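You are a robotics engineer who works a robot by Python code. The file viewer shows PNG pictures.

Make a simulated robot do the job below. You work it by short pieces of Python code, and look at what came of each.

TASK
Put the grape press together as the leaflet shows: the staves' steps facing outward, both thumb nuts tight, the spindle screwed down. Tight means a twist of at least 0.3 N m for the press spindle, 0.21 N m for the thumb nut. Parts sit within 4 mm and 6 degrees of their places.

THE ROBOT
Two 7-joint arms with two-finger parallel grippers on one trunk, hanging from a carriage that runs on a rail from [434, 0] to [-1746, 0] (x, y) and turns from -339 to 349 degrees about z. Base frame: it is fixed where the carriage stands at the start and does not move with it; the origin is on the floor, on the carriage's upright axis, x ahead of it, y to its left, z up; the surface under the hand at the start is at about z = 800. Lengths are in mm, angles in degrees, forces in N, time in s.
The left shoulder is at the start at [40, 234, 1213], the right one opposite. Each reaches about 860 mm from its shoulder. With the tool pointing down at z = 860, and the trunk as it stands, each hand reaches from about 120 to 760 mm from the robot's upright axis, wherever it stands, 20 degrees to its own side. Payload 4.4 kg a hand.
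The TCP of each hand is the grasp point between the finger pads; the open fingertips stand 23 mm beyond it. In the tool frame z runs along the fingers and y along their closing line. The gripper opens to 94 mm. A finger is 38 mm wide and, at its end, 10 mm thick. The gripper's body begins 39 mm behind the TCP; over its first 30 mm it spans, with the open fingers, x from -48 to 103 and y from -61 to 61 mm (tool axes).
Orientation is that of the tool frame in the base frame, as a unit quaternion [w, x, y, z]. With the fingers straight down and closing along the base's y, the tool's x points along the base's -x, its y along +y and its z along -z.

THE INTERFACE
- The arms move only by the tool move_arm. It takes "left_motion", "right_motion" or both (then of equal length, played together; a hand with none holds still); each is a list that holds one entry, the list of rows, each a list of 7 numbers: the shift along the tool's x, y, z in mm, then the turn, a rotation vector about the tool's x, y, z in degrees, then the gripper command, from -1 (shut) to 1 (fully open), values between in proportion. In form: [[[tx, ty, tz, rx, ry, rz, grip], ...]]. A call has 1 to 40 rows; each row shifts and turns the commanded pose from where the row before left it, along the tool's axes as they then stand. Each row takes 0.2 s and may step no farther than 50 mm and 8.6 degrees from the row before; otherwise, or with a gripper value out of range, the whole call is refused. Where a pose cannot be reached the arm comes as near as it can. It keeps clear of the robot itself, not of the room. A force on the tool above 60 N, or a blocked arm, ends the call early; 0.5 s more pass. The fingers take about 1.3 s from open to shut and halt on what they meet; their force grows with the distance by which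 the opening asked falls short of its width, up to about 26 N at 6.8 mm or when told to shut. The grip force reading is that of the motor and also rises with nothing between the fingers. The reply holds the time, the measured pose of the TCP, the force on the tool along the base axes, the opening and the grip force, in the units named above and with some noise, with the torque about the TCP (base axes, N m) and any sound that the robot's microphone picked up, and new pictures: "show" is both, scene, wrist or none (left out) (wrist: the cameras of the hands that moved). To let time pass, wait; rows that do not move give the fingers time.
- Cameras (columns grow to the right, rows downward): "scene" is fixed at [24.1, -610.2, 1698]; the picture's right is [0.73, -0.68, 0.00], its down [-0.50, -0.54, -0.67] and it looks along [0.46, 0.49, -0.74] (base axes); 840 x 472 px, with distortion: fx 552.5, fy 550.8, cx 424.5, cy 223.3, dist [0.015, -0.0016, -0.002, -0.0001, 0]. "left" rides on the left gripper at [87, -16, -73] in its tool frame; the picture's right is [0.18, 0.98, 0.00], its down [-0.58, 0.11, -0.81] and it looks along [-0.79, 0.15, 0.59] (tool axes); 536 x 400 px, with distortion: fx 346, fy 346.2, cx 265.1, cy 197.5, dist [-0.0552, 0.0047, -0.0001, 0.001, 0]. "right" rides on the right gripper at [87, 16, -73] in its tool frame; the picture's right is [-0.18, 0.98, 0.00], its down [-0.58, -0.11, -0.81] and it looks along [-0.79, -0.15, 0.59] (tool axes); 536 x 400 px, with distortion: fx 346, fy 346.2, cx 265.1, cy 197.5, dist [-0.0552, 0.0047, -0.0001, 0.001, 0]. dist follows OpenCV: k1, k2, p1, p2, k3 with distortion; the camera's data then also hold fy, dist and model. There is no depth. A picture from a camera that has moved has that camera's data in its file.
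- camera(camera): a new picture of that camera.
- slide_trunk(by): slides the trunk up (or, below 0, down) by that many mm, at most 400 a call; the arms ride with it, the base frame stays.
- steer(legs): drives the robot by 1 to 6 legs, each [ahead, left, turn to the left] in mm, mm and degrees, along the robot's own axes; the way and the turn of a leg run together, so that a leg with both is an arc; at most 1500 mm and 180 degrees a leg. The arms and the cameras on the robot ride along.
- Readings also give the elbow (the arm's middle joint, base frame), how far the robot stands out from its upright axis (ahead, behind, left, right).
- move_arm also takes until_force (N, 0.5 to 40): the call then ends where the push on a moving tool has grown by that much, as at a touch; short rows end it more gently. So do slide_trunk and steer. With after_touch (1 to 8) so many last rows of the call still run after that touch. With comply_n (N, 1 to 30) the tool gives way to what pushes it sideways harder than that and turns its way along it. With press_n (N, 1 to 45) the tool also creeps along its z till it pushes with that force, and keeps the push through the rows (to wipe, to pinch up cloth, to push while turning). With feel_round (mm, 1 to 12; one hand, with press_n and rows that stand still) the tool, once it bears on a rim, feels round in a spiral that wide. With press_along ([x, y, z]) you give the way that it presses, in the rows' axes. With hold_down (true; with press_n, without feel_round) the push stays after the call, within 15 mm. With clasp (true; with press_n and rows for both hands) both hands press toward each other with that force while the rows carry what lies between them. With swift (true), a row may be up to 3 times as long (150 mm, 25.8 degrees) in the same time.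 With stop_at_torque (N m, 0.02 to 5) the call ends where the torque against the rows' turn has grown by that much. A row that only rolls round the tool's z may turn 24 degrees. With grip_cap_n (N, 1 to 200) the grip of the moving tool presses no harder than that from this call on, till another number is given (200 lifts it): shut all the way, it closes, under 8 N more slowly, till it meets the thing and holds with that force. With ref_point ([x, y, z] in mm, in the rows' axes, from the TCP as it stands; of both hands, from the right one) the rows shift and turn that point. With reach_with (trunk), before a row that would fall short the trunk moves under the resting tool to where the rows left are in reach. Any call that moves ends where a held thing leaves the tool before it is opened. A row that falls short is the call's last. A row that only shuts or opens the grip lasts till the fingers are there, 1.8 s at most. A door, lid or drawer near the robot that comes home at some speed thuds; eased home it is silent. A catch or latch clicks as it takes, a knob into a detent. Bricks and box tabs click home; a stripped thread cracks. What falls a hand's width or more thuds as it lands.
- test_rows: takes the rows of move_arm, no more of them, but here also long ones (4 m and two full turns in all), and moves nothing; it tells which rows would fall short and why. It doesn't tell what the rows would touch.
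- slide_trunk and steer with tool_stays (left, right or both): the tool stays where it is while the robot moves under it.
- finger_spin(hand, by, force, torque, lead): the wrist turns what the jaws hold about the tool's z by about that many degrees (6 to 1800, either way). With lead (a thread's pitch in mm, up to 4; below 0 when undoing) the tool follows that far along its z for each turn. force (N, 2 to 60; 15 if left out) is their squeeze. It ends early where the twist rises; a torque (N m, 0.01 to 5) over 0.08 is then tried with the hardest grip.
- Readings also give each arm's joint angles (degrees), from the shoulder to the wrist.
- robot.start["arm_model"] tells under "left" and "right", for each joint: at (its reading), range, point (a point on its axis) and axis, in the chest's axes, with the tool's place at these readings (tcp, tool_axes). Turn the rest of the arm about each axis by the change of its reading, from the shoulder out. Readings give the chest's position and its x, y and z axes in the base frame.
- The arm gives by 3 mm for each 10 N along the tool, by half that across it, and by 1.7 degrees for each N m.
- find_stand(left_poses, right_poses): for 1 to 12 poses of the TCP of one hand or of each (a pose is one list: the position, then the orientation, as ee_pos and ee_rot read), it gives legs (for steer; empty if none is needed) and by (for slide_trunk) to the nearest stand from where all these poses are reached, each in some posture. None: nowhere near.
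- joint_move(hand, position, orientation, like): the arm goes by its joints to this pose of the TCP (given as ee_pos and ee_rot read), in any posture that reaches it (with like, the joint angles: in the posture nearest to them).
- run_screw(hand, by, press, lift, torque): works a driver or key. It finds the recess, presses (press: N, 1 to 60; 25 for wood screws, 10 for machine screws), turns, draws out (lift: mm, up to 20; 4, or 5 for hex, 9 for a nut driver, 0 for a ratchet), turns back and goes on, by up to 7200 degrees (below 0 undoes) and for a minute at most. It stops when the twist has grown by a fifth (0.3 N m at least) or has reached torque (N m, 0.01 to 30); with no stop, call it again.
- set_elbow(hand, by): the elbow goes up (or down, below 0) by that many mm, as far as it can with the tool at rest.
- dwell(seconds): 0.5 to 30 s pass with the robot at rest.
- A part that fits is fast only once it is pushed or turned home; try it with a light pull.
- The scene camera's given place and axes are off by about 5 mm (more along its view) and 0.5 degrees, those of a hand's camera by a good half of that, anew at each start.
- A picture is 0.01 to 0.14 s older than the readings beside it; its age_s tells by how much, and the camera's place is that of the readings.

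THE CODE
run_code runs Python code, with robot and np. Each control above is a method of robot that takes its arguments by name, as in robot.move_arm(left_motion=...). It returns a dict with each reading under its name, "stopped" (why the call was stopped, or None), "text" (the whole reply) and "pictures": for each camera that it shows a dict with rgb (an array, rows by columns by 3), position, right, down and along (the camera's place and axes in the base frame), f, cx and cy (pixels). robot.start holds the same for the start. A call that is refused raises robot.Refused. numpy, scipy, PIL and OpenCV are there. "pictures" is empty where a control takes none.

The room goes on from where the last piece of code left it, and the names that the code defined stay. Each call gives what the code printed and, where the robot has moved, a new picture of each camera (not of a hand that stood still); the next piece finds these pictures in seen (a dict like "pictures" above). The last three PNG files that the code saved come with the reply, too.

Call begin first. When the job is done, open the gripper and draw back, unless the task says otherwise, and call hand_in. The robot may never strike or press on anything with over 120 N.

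Request:
begin()

```text
The code runs in /workdir/runs/start0.
t: 0.0
left_ee_pos: [451.3, 372.9, 1157.5]
left_ee_rot: [0.0, 0.001, 1.0, 0.001]
left_force: [0.6, 0.0, 0.6]
left_wrist_torque: [0.02, 0.02, 0.04]
left_opening: 94.0
left_finger_force: 0.1
left_joint angles: [73.3, 64.2, -50.6, 111.8, 92.2, -115.2, 45.7]
left_elbow: [223.9, 563.1, 1180.1]
right_ee_pos: [564.3, -91.5, 1121.2]
right_ee_rot: [-0.001, 0.0, 1.0, 0.0]
right_force: [0.3, 0.6, -0.4]
right_wrist_torque: [-0.02, 0.0, 0.0]
right_opening: 94.1
right_finger_force: 0.1
right_joint angles: [77.5, 20.2, -59.5, 88.2, 76.1, -115.2, 61.7]
right_elbow: [395.3, -333.5, 1149.1]
trunk travel left (down, up): [-350.0, 420.0]
robot x, y, heading: [2.1, -2.9, 0.1]
stands out: [616.0, 94.0, 642.0, 419.0]
chest position: [0.8, -0.1, 1212.9]
chest axes: [[1.0, 0.0, 0.0], [0.0, 1.0, 0.0], [0.0, 0.0, 1.0]]
at 0 s; pictures: scene, right, left
```

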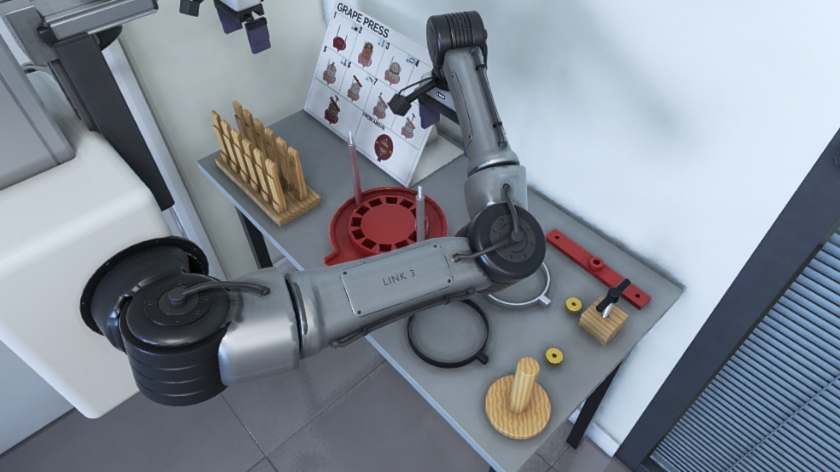

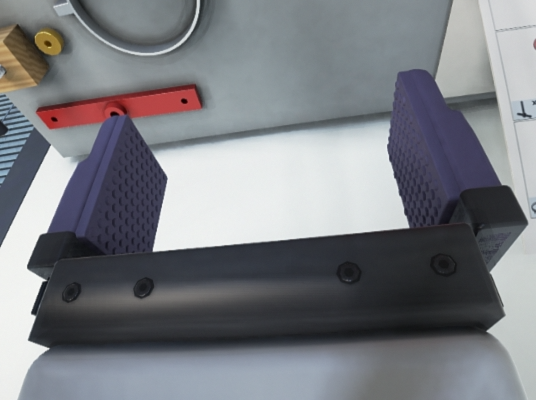

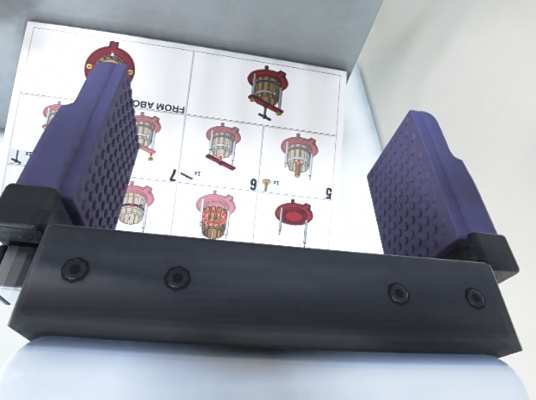

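```python
import numpy as np, cv2, json
from PIL import Image
s=robot.start
for k,v in s.items():
    if k=='pictures':
        for c,p in v.items():
            print(c,{kk:(vv if kk!='rgb' else vv.shape) for kk,vv in p.items()})
    else: print(k,v)
im=s['pictures']['scene']['rgb']
Image.fromarray(im[0:260,170:500]).resize((1320,1040),Image.LANCZOS).save('a.png')
Image.fromarray(im[200:472,380:700]).resize((1280,1088),Image.LANCZOS).save('b.png')
```

```text
stopped None
text t: 0.0
left_ee_pos: [451.3, 372.9, 1157.5]
left_ee_rot: [0.0, 0.001, 1.0, 0.001]
left_force: [0.6, 0.0, 0.6]
left_wrist_torque: [0.02, 0.02, 0.04]
left_opening: 94.0
left_finger_force: 0.1
left_joint angles: [73.3, 64.2, -50.6, 111.8, 92.2, -115.2, 45.7]
left_elbow: [223.9, 563.1, 1180.1]
right_ee_pos: [564.3, -91.5, 1121.2]
right_ee_rot: [-0.001, 0.0, 1.0, 0.0]
right_force: [0.3, 0.6, -0.4]
right_wrist_torque: [-0.02, 0.0, 0.0]
right_opening: 94.1
right_finger_force: 0.1
right_joint angles: [77.5, 20.2, -59.5, 88.2, 76.1, -115.2, 61.7]
right_elbow: [395.3, -333.5, 1149.1]
trunk travel left (down, up): [-350.0, 420.0]
robot x, y, heading: [2.1, -2.9, 0.1]
stands out: [616.0, 94.0, 642.0, 419.0]
chest position: [0.8, -0.1, 1212.9]
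chest axes: [[1.0, 0.0, 0.0], [0.0, 1.0, 0.0], [0.0, 0.0, 1.0]]
t 0.0
left_ee_pos [451.3, 372.9, 1157.5]
left_ee_rot [0.0, 0.001, 1.0, 0.001]
left_force [0.6, 0.0, 0.6]
left_wrist_torque [0.02, 0.02, 0.04]
left_opening 94.0
left_finger_force 0.1
left_joint angles [73.3, 64.2, -50.6, 111.8, 92.2, -115.2, 45.7]
left_elbow [223.9, 563.1, 1180.1]
right_ee_pos [564.3, -91.5, 1121.2]
right_ee_rot [-0.001, 0.0, 1.0, 0.0]
right_force [0.3, 0.6, -0.4]
right_wrist_torque [-0.02, 0.0, 0.0]
right_opening 94.1
right_finger_force 0.1
right_joint angles [77.5, 20.2, -59.5, 88.2, 76.1, -115.2, 61.7]
right_elbow [395.3, -333.5, 1149.1]
trunk travel left (down, up) [-350.0, 420.0]
robot x, y, heading [2.1, -2.9, 0.1]
stands out [616.0, 94.0, 642.0, 419.0]
chest position [0.8, -0.1, 1212.9]
chest axes [[1.0, 0.0, 0.0], [0.0, 1.0, 0.0], [0.0, 0.0, 1.0]]
scene {'position': array([  24.1, -610.2, 1698. ]), 'right': array([ 0.7312, -0.6822,  0.    ]), 'down': array([-0.504 , -0.5402, -0.674 ]), 'along': array([ 0.4598,  0.4928, -0.7388]), 'f': 552.5, 'cx': 424.5, 'cy': 223.3, 'fy': 550.8, 'dist': array([ 0.015 , -0.0016, -0.002 , -0.0001,  0.    ]), 'model': 'radial', 'age_s': 0.039, 'rgb': (472, 840, 3)}
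right {'position': array([ 475.2,  -74. , 1193.9]), 'right': array([0.1833, 0.9831, 0.0015]), 'down': array([ 0.5806, -0.1095,  0.8068]), 'along': array([ 0.7932, -0.147 , -0.5908]), 'f': 346.0, 'cx': 265.1, 'cy': 197.5, 'fy': 346.2, 'dist': array([-0.0552,  0.0047, -0.0001,  0.001 ,  0.    ]), 'model': 'radial', 'age_s': 0.035, 'rgb': (400, 536, 3)}
left {'position': array([ 361.8,  354.7, 1230.5]), 'right': array([-1.844e-01,  9.828e-01, -9.000e-04]), 'down': array([0.5805, 0.1096, 0.8069]), 'along': array([ 0.7931,  0.1483, -0.5908]), 'f': 346.0, 'cx': 265.1, 'cy': 197.5, 'fy': 346.2, 'dist': array([-0.0552,  0.0047, -0.0001,  0.001 ,  0.    ]), 'model': 'radial', 'age_s': 0.025, 'rgb': (400, 536, 3)}
arm_model {'left': {'at': [73.31, 64.16, -50.63, 111.81, 92.24, -115.17, 45.68], 'range': [[-66.0, 170.0], [-23.0, 147.0], [-147.0, 147.0], [2.0, 144.0], [-164.0, 164.0], [-115.0, 115.0], [-172.0, 172.0]], 'point': [[40.0, 161.4, 0.0], [40.0, 234.4, 0.0], [86.9, 335.5, -14.0], [222.9, 560.9, -34.1], [310.8, 515.7, 11.3], [450.8, 372.4, 105.4], [450.8, 372.4, 50.4]], 'axis': [[0.0, -1.0, 0.0], [0.2872, 0.0, 0.9579], [-0.4175, -0.9, 0.1252], [0.3248, -0.2765, -0.9044], [-0.6327, 0.6473, -0.4251], [-0.7151, -0.699, 0.0001], [0.0002, 0.0, 1.0]], 'slides': [False, False, False, False, False, False, False], 'tcp': [450.8, 372.4, -56.6], 'tool_axes': [[-1.0, -0.0004, 0.0002], [-0.0004, 1.0, 0.0], [-0.0002, 0.0, -1.0]]}, 'right': {'at': [77.49, 20.17, -59.45, 88.16, 76.09, -115.17, 61.69], 'range': [[-66.0, 170.0], [-23.0, 147.0], [-147.0, 147.0], [2.0, 144.0], [-164.0, 164.0], [-115.0, 115.0], [-172.0, 172.0]], 'point': [[40.0, -161.4, 0.0], [40.0, -234.3, 0.0], [143.0, -273.1, -22.8], [395.7, -338.2, -62.6], [468.6, -266.8, -25.1], [563.6, -90.4, 69.0], [563.7, -90.4, 14.0]],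 'axis': [[0.0, -1.0, 0.0], [-0.2166, 0.0, -0.9763], [0.9164, -0.3448, -0.2034], [0.0155, -0.4771, 0.8787], [0.4292, 0.7969, 0.4251], [0.8803, -0.4744, 0.0006], [0.0004, -0.0004, -1.0]], 'slides': [False, False, False, False, False, False, False], 'tcp': [563.7, -90.5, -93.0], 'tool_axes': [[-1.0, 0.0002, -0.0004], [0.0002, 1.0, -0.0004], [0.0004, -0.0004, -1.0]]}}
at 0 s; pictures: a.png, b.png
```

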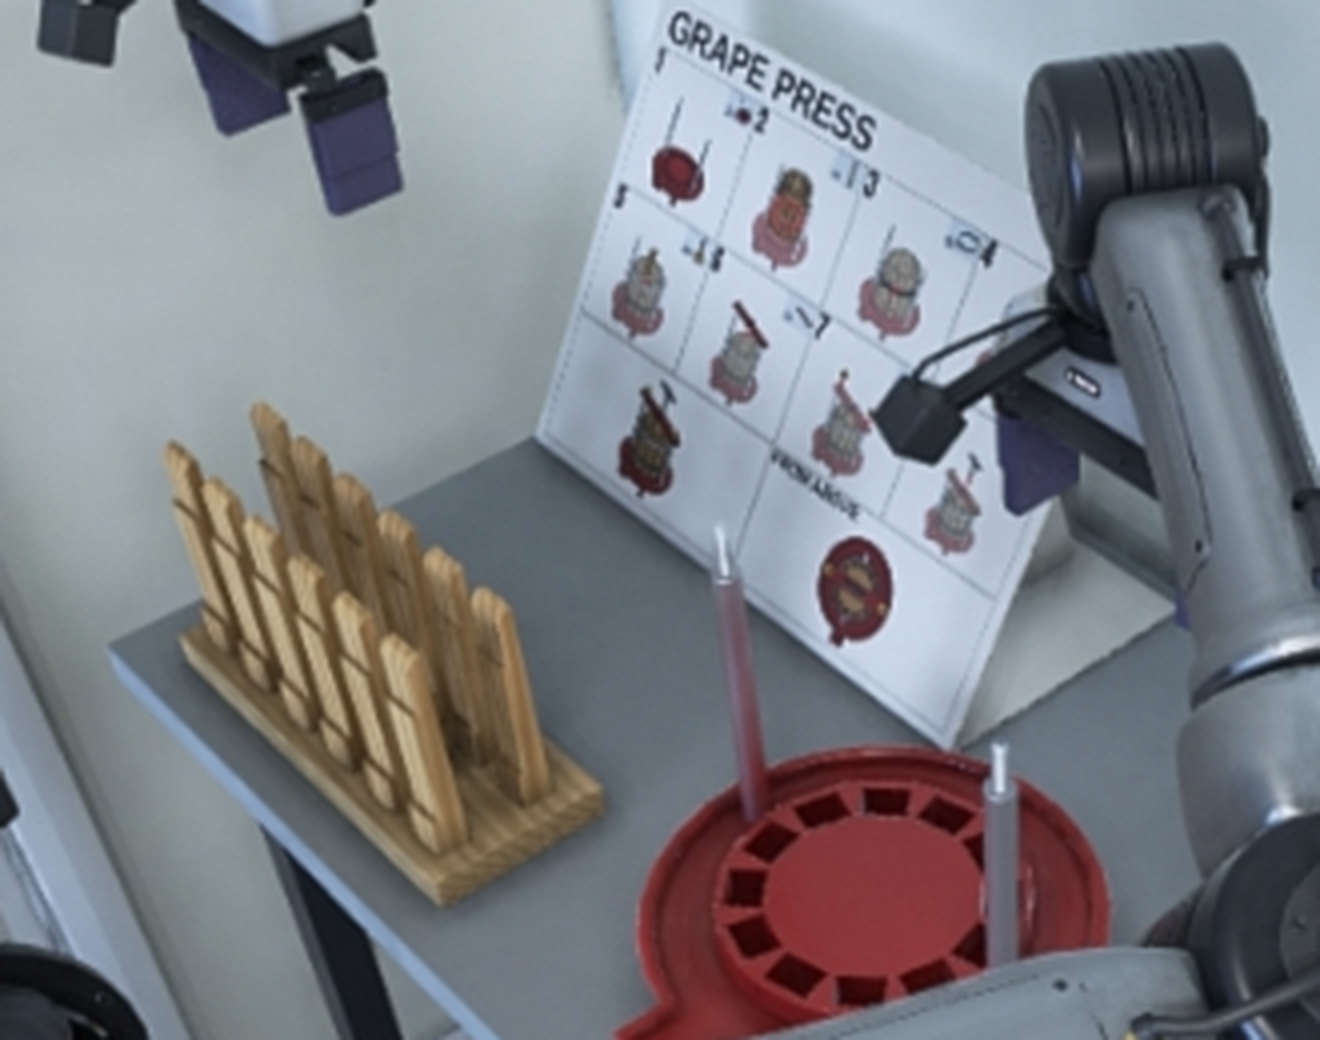

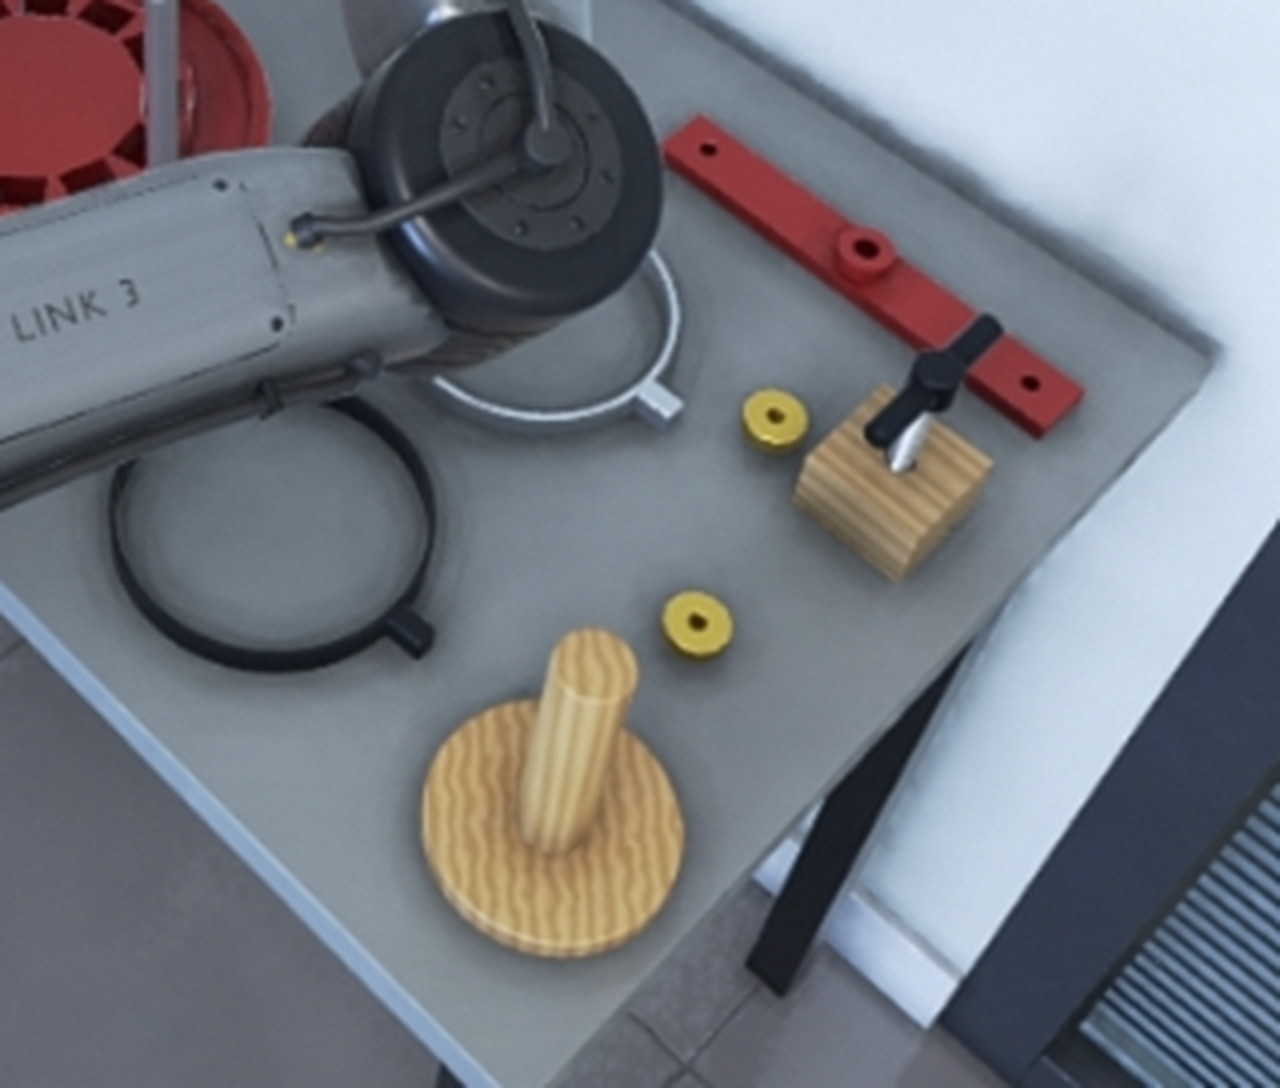

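```python
from scipy.spatial.transform import Rotation as Rot
from scipy.optimize import least_squares
np.set_printoptions(precision=2,suppress=True,linewidth=160)
def q2R(q): return Rot.from_quat([q[1],q[2],q[3],q[0]]).as_matrix()
def R2q(R):
    q=Rot.from_matrix(R).as_quat(); return [float(q[3]),float(q[0]),float(q[1]),float(q[2])]
def Kof(p): return np.array([[p['f'],0,p['cx']],[0,p['fy'],p['cy']],[0,0,1.]])
def Rc(p):
    M=np.array([p['right'],p['down'],p['along']]).T
    u,_,vt=np.linalg.svd(M); return u@vt
def ray(p,uv):
    n=cv2.undistortPoints(np.array(uv,float).reshape(-1,1,2),Kof(p),np.array(p['dist'])).reshape(-1,2)
    d=np.c_[n,np.ones(len(n))]@Rc(p).T
    d/=np.linalg.norm(d,axis=1)[:,None]
    return d[0] if np.ndim(uv)==1 else d
def onz(p,uv,z):
    d=ray(p,uv); o=np.array(p['position'])
    t=(z-o[2])/d[...,2]
    return o+d*np.asarray(t)[...,None]
def proj(p,X):
    X=np.array(X,float); one=X.ndim==1
    Xc=(X.reshape(-1,3)-p['position'])@Rc(p)
    uv,_=cv2.projectPoints(Xc,np.zeros(3),np.zeros(3),Kof(p),np.array(p['dist']))
    uv=uv.reshape(-1,2); return uv[0] if one else uv
def tri(obs):
    A=np.zeros((3,3));b=np.zeros(3)
    for p,uv in obs:
        d=ray(p,uv);M=np.eye(3)-np.outer(d,d);A+=M;b+=M@p['position']
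    X=np.linalg.solve(A,b)
    return X,[np.round(proj(p,X)-uv,1) for p,uv in obs]
sc=s['pictures']['scene']
for n,uv,z in [('leafL',(305,109),800),('leafR',(407,186),800),('tabFL',(197,163),800),('tabBR',(684,287),800),('base',(388,225),825),('rackc',(281,227),800),('rackd',(321,203),800),('racke',(215,164),800),('black',(448,333),805),('silver',(518,280),805),('plate',(518,405),815),('nut1',(554,355),815),('nut2',(573,304),815),('bar1',(557,237),810),('bar2',(638,296),810),('block',(605,315),840),('tabfront',(497,472),800)]:
    print(n,onz(sc,uv,z))
```

```text
leafL [632.79 516.18 800.  ]
leafR [633.95 103.57 800.  ]
tabFL [313.53 511.92 800.  ]
tabBR [ 841.94 -488.47  800.  ]
base [507.13  21.62 825.  ]
rackc [346.17 194.43 800.  ]
rackd [453.52 195.16 800.  ]
racke [343.7  479.01 800.  ]
black [ 423.46 -245.96  805.  ]
silver [ 611.47 -254.73  805.  ]
plate [ 407.35 -427.21  815.  ]
nut1 [ 524.99 -410.25  815.  ]
nut2 [ 637.97 -367.33  815.  ]
bar1 [ 755.59 -239.05  810.  ]
bar2 [ 748.47 -440.39  810.  ]
block [ 643.57 -428.5   840.  ]
tabfront [ 306.64 -472.8   800.  ]
at 0 s; pictures: none, as the robot has not moved
```

```python
ST=dict(robot.start)
GR={'left':1.0,'right':1.0}
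def upd(r):
    for k,v in r.items():
        if k not in('pictures',): ST[k]=v
    return r
def pose(h): return np.array(ST[h+'_ee_pos'],float), q2R(ST[h+'_ee_rot'])
R0=np.array([[-1,0,0],[0,1,0],[0,0,-1.]])
def Rz(a): return Rot.from_euler('z',a,degrees=True).as_matrix()
def Ry(a): return Rot.from_euler('y',a,degrees=True).as_matrix()
def Rx(a): return Rot.from_euler('x',a,degrees=True).as_matrix()
def ori(yaw=0,tilt=0): return Rz(yaw)@Ry(-tilt)@R0   # tilt>0: fingers point forward
def g_of(mm): return float(np.clip(mm/47.-1,-1,1))
def rows_between(p0,Ra,p1,Rb,g,step=35,astep=8,n=None):
    rv=Rot.from_matrix(Ra.T@Rb).as_rotvec(degrees=True)
    if n is None: n=max(1,int(np.ceil(np.linalg.norm(p1-p0)/step)),int(np.ceil(np.linalg.norm(rv)/astep)))
    rows=[];Rk=Ra.copy();d=(p1-p0)/n;dR=Rot.from_rotvec(rv/n,degrees=True).as_matrix()
    for i in range(n):
        rows.append([*map(float,Rk.T@d),*map(float,rv/n),float(g)]);Rk=Rk@dR
    return rows
def brief(h,r=None):
    p,R=pose(h)
    yaw=np.degrees(np.arctan2(-R[0,1],R[1,1]))
    print(h,'t',ST['t'],'p',p,'yaw %.1f'%yaw,'z',np.round(R[:,2],3),'F',ST[h+'_force'],'T',ST[h+'_wrist_torque'],'open',ST[h+'_opening'],'ff',ST[h+'_finger_force'],'stop',ST['stopped'])
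def mv(h,rows,**kw):
    r=None
    for i in range(0,len(rows),40):
        r=upd(robot.move_arm(**{h+'_motion':[rows[i:i+40]]},**kw))
        if r['stopped']: break
    GR[h]=rows[-1][6]
    return r
def goto(h,p=None,R=None,g=None,step=35,astep=8,quiet=False,check=True,**kw):
    p0,Ra=pose(h)
    p=p0 if p is None else np.array(p,float); R=Ra if R is None else R
    g=GR[h] if g is None else g
    rows=rows_between(p0,Ra,p,R,g,step,astep)
    r=mv(h,rows,**kw)
    if not quiet: brief(h)
    return r
def test(h,p,R):
    p0,Ra=pose(h)
    rows=rows_between(p0,Ra,np.array(p,float),R,GR[h])
    r=robot.test_rows(**{h+'_motion':[rows]}); print(r['text']); return r
def cam(c):
    r=robot.camera(camera=c); return r['pictures'][c]
def save(p,name,box=None,k=2,flip=False):
    im=p['rgb'] if isinstance(p,dict) else p
    if box: im=im[box[1]:box[3],box[0]:box[2]]
    if flip: im=im[::-1,::-1]
    Image.fromarray(np.ascontiguousarray(im)).resize((int(im.shape[1]*k),int(im.shape[0]*k)),Image.LANCZOS).save(name)
test('left',[470,290,1110],ori(-5,35))
```

```text
every row is in reach
at 0 s; pictures: scene
```

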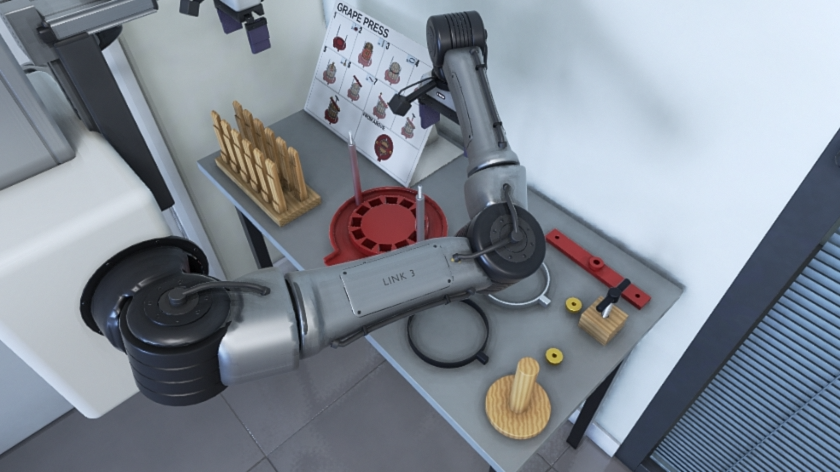

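```python
goto('left',[500,320,1110],ori(-10,38))
p=cam('left'); save(p,'a.png',k=2.5,flip=True)
```

```text
left t 1.7 p [ 500.   320.2 1108.4] yaw -10.0 z [ 0.61 -0.11 -0.79] F [0.5, 0.7, 0.3] T [-0.02, -0.01, -0.01] open 94.0 ff 0.1 stop None
at 2 s; pictures: scene, left, a.png
```

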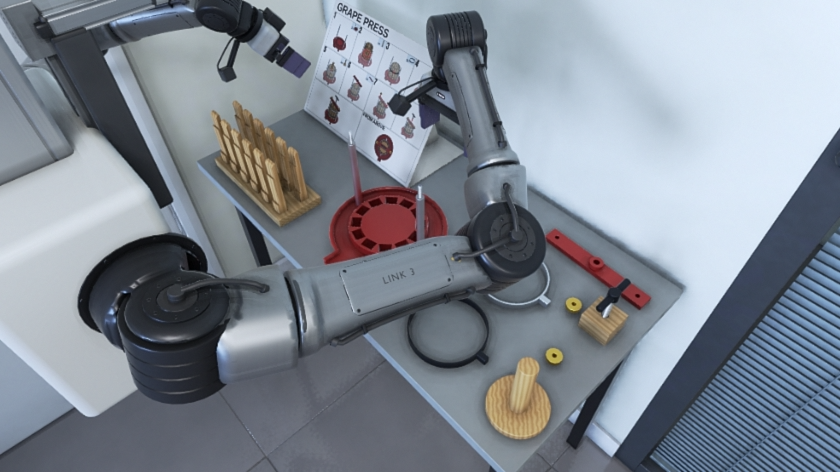

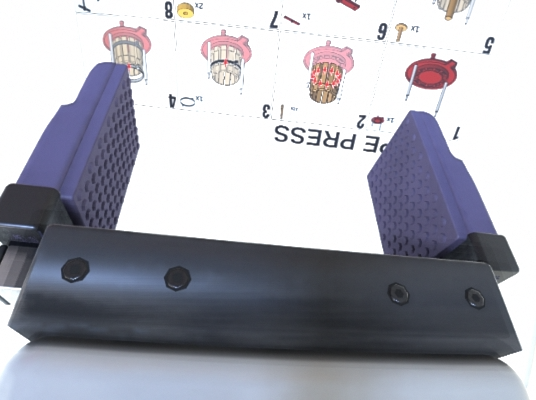

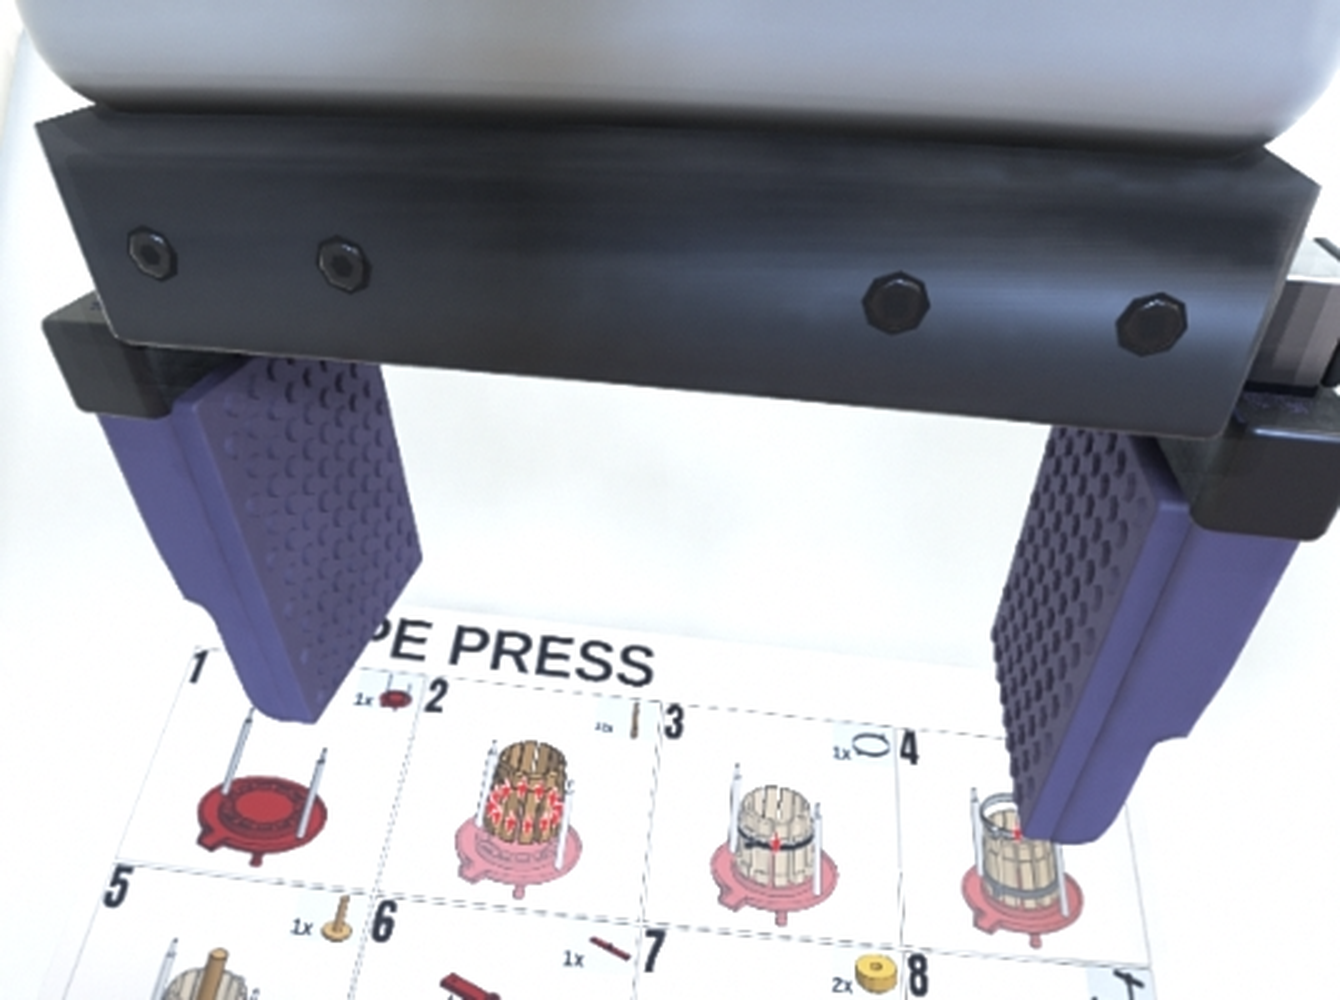

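```python
pl0=s['pictures']['left']
print(tri([(p,(485,45)),(pl0,(329,190))]))  # digit 5
print(tri([(p,(456,133)),(sc,(335,15))]))  # digit 1
print(tri([(p,(266,111)),(sc,(388,46))]))  # digit 3
print(tri([(p,(382,31)),(pl0,(254,184))]))  # digit 6
```

```text
(array([697.32, 499.9 , 958.54]), [array([ 2.5, -0.9]), array([-1.4,  0.8])])
(array([ 762.  ,  510.68, 1026.18]), [array([-1.1, -1.9]), array([-0.5, -0.9])])
(array([ 760.63,  303.45, 1027.64]), [array([-0.3, -0.9]), array([-0.1, -0.4])])
(array([705.48, 404.67, 954.95]), [array([-0.2,  0.1]), array([ 0.1, -0.1])])
at 2 s; pictures: none, as the robot has not moved
```

```python
CAM={}
for h in('left','right'):
    pp=s['pictures'][h]; P=np.array(s[h+'_ee_pos']);R=q2R(s[h+'_ee_rot'])
    CAM[h]=(R.T@(pp['position']-P),R.T@Rc(pp)); print(CAM[h])
def lookpose(h,X,R,dist,uv=(265,100)):
    n=np.array([(uv[0]-265.1)/346,(uv[1]-197.5)/346,1]);n/=np.linalg.norm(n)
    d=R@CAM[h][1]@n
    return np.array(X)-d*dist-R@CAM[h][0]
def leafclear(P,R):
    n=np.array([-0.871,0,0.491]);pts=[[x,y,z] for x in(-19,19) for y in(-57,57) for z in(23,)]+[[x,y,-39] for x in(-48,103) for y in(-61,61)]
    return min((P+R@np.array(q)-[633,0,800])@n for q in pts)
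def leafpt(y,z): return np.array([633+(z-800)*0.564,y,z])
goto('right',[480,-300,1130],ori(0,0))
Rl=ori(-10,22)
L={}
for i,(y,z) in enumerate([(355,990),(215,990)]):
    P=lookpose('left',leafpt(y,z),Rl,180,(265,110)); print(P,leafclear(P,Rl))
    if leafclear(P,Rl)>25:
        goto('left',P,Rl); L[i]=cam('left'); save(L[i],'l%d.png'%i,(60,0,480,240),3.2,True)
```

```text
(array([ 89.46, -18.23, -73.04]), array([[ 0.19, -0.58, -0.79],
       [ 0.98,  0.11,  0.15],
       [ 0.  , -0.81,  0.59]]))
(array([ 89.25,  17.5 , -72.52]), array([[-0.18, -0.58, -0.79],
       [ 0.98, -0.11, -0.15],
       [-0.  , -0.81,  0.59]]))
right t 3.6 p [ 478.9 -299.3 1129.5] yaw 0.1 z [ 0.  0. -1.] F [-1.2, -0.4, -0.6] T [0.04, -0.01, 0.03] open 94.1 ff 0.1 stop None
[ 694.19  360.36 1042.2 ] 27.525353515837875
left t 5.3 p [ 695.8  362.4 1043.6] yaw -10.1 z [ 0.37 -0.07 -0.93] F [-0.2, 0.6, 0.2] T [0.01, 0.0, 0.0] open 94.0 ff 0.0 stop None
[ 694.19  220.36 1042.2 ] 27.525353515837875
left t 6.8 p [ 692.2  217.4 1040.2] yaw -10.0 z [ 0.36 -0.06 -0.93] F [0.3, 0.5, -0.2] T [0.01, 0.03, -0.01] open 94.0 ff 0.1 stop None
at 7 s; pictures: scene, right, left, l0.png, l1.png
```

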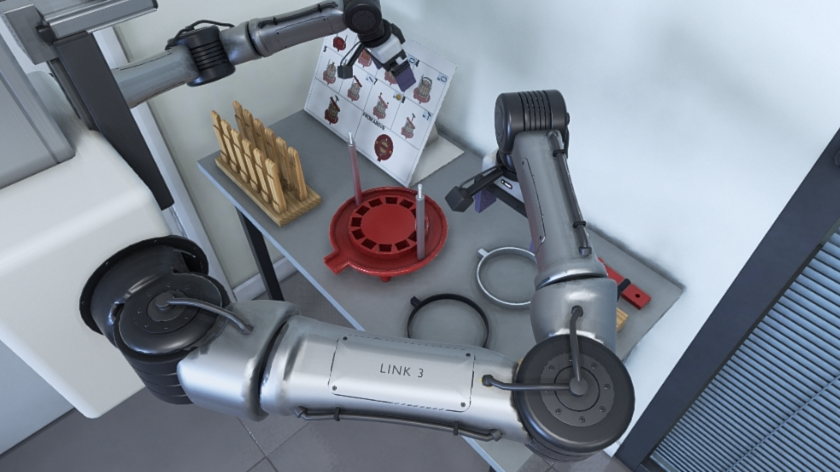

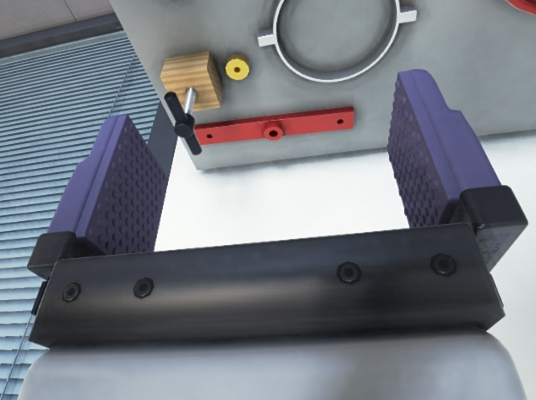

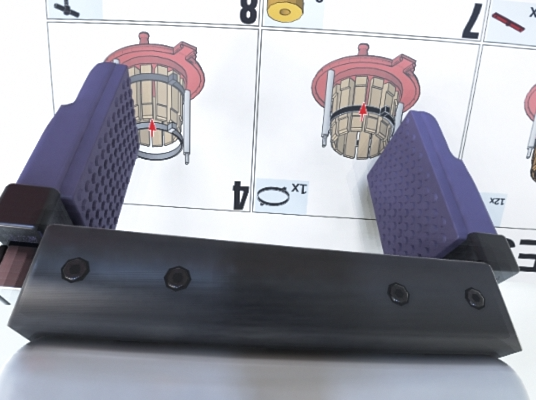

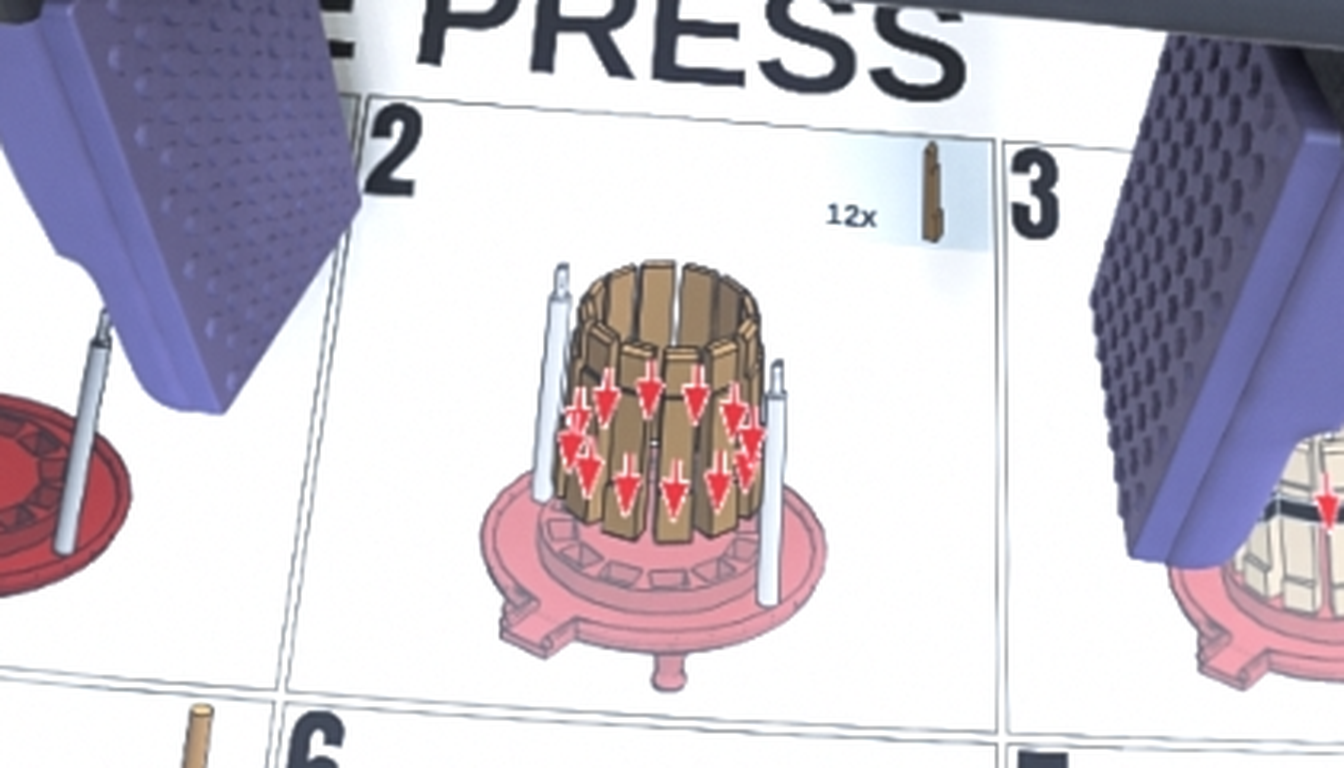

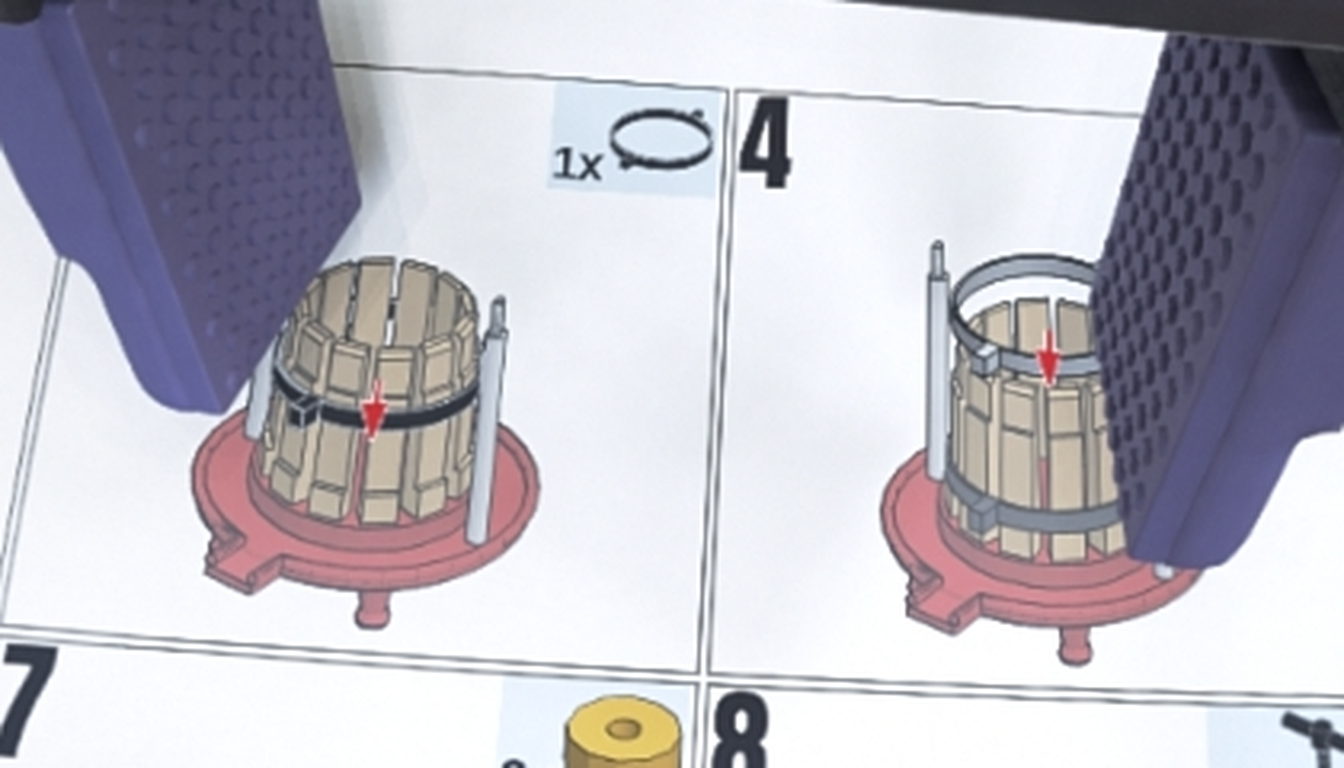

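```python
Rl=ori(-10,0)
for i,(y,z) in enumerate([(205,915),(410,915)]):
    P=lookpose('left',leafpt(y,z),Rl,240,(265,90)); print(P,leafclear(P,Rl))
    if leafclear(P,Rl)>25:
        goto('left',P,Rl); L[i+2]=cam('left'); save(L[i+2],'l%d.png'%i,(60,0,480,240),3.2,True)
```

```text
[ 646.35  206.19 1034.87] 67.48093506219855
left t 7.8 p [ 646.8  206.9 1034.4] yaw -10.0 z [ 0.01 -0.   -1.  ] F [0.6, -0.2, 0.9] T [-0.03, -0.06, 0.0] open 94.0 ff 0.2 stop None
[ 646.35  411.19 1034.87] 67.48093506219855
left t 9.4 p [ 646.8  412.  1036.6] yaw -10.0 z [ 0.  0. -1.] F [0.0, -0.1, -0.1] T [0.01, -0.01, -0.03] open 94.0 ff 0.0 stop None
at 9 s; pictures: scene, left, l0.png, l1.png
```

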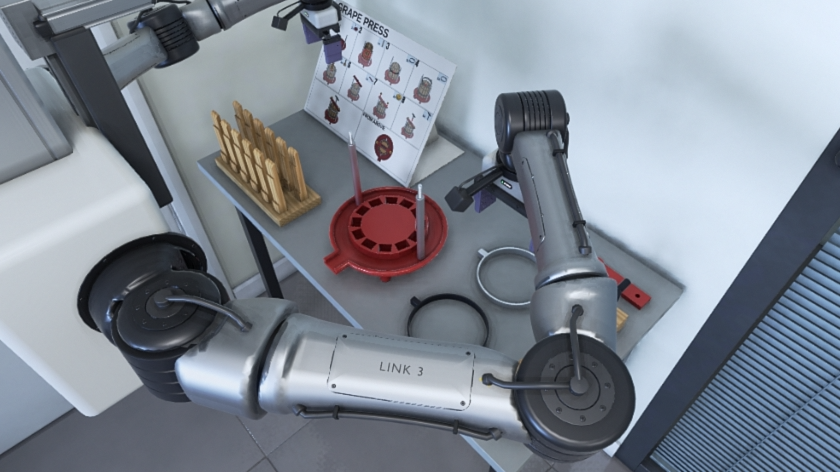

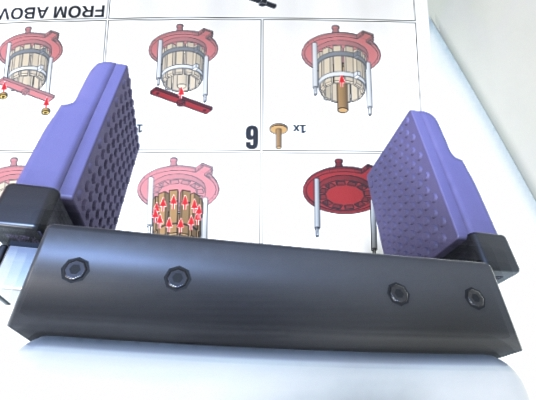

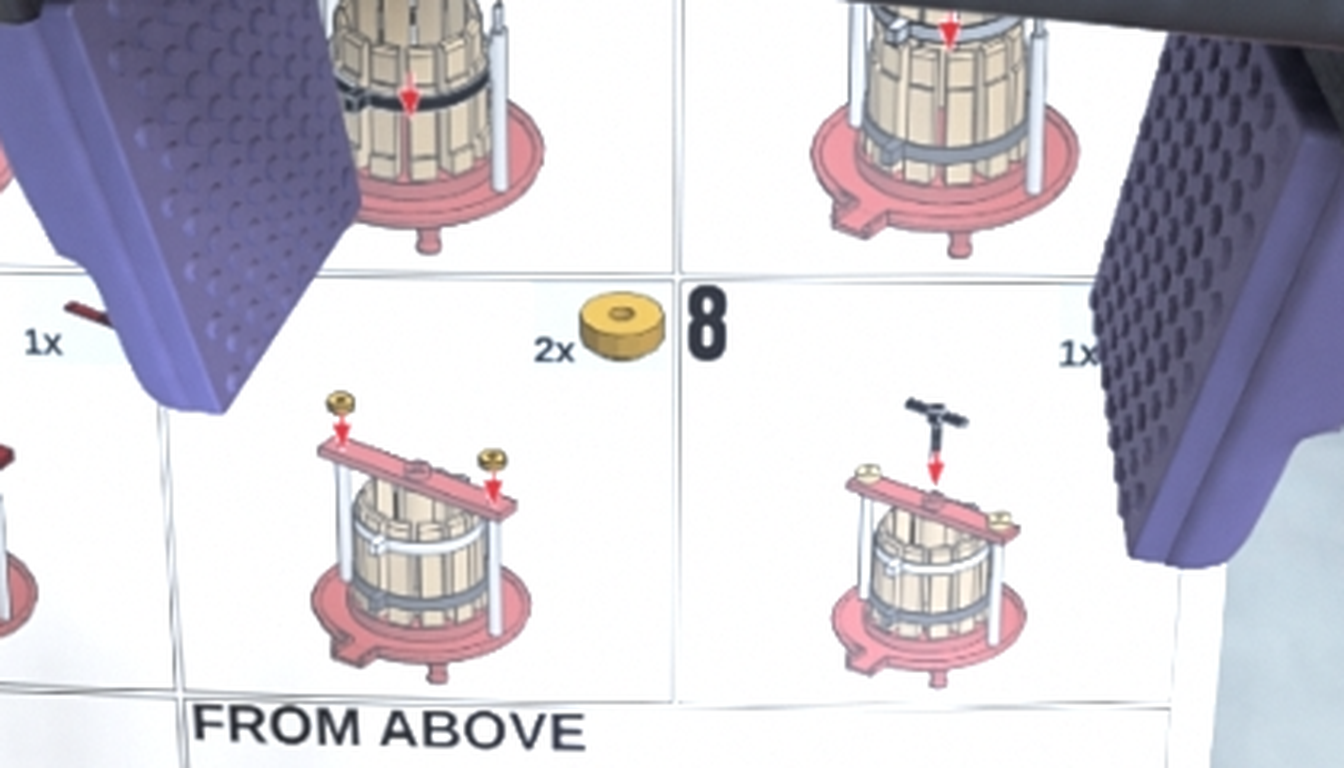

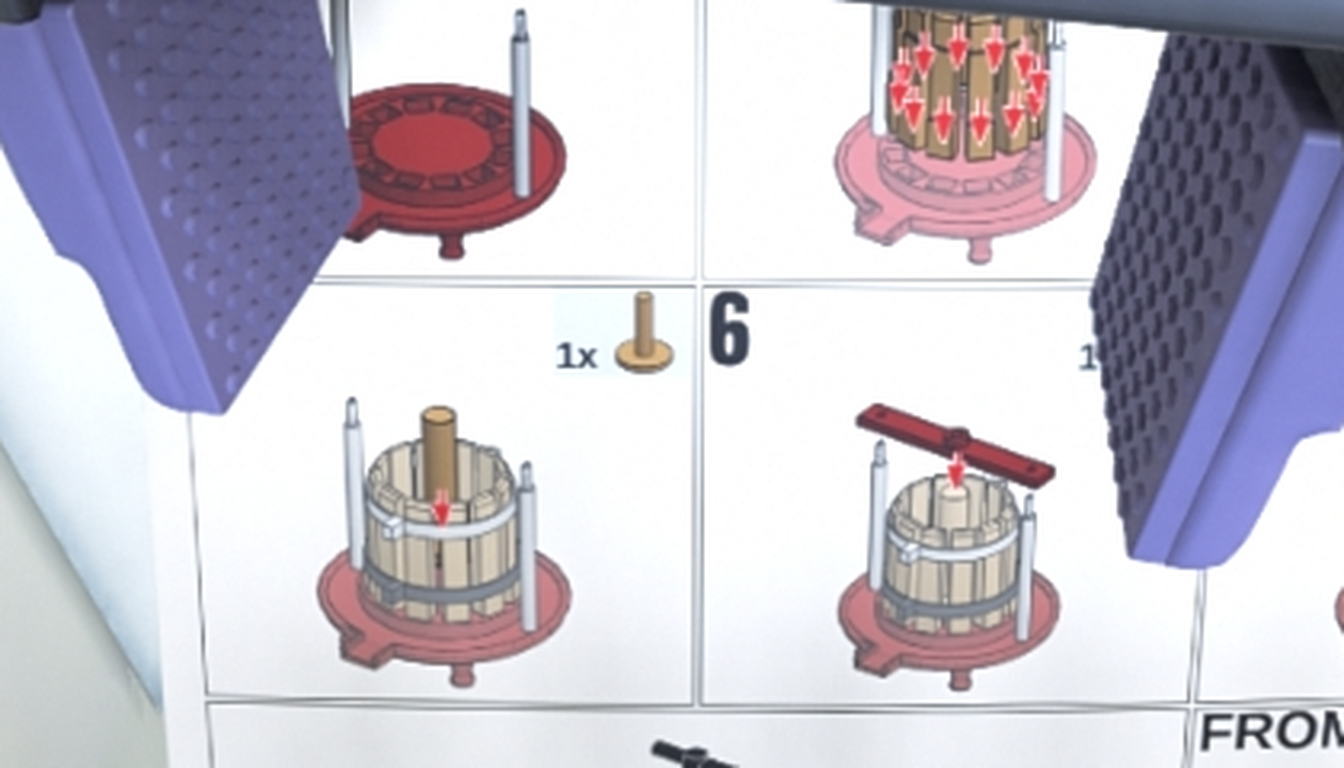

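```python
Rl=ori(-10,0)
for i,(y,z) in enumerate([(410,845),(225,845)]):
    P=lookpose('left',leafpt(y,z),Rl,235,(265+(0 if i==0 else -25),55)); print(P,leafclear(P,Rl))
    if leafclear(P,Rl)>25:
        goto('left',P,Rl); L[i+4]=cam('left'); save(L[i+4],'l%d.png'%i,(130,0,400,150),5,True)
```

```text
[627.27 411.47 972.58] 53.5144074894944
left t 10.2 p [622.8 412.  969.1] yaw -9.9 z [-0.01 -0.   -1.  ] F [-0.5, -1.0, -0.2] T [0.02, 0.01, 0.0] open 94.0 ff 0.1 stop None
[627.34 242.13 972.09] 53.20927025071857
left t 11.7 p [628.6 241.  974.5] yaw -9.9 z [ 0.  0. -1.] F [0.3, 0.6, -0.7] T [-0.03, 0.02, 0.02] open 94.0 ff 0.0 stop None
at 12 s; pictures: scene, left, l0.png, l1.png
```

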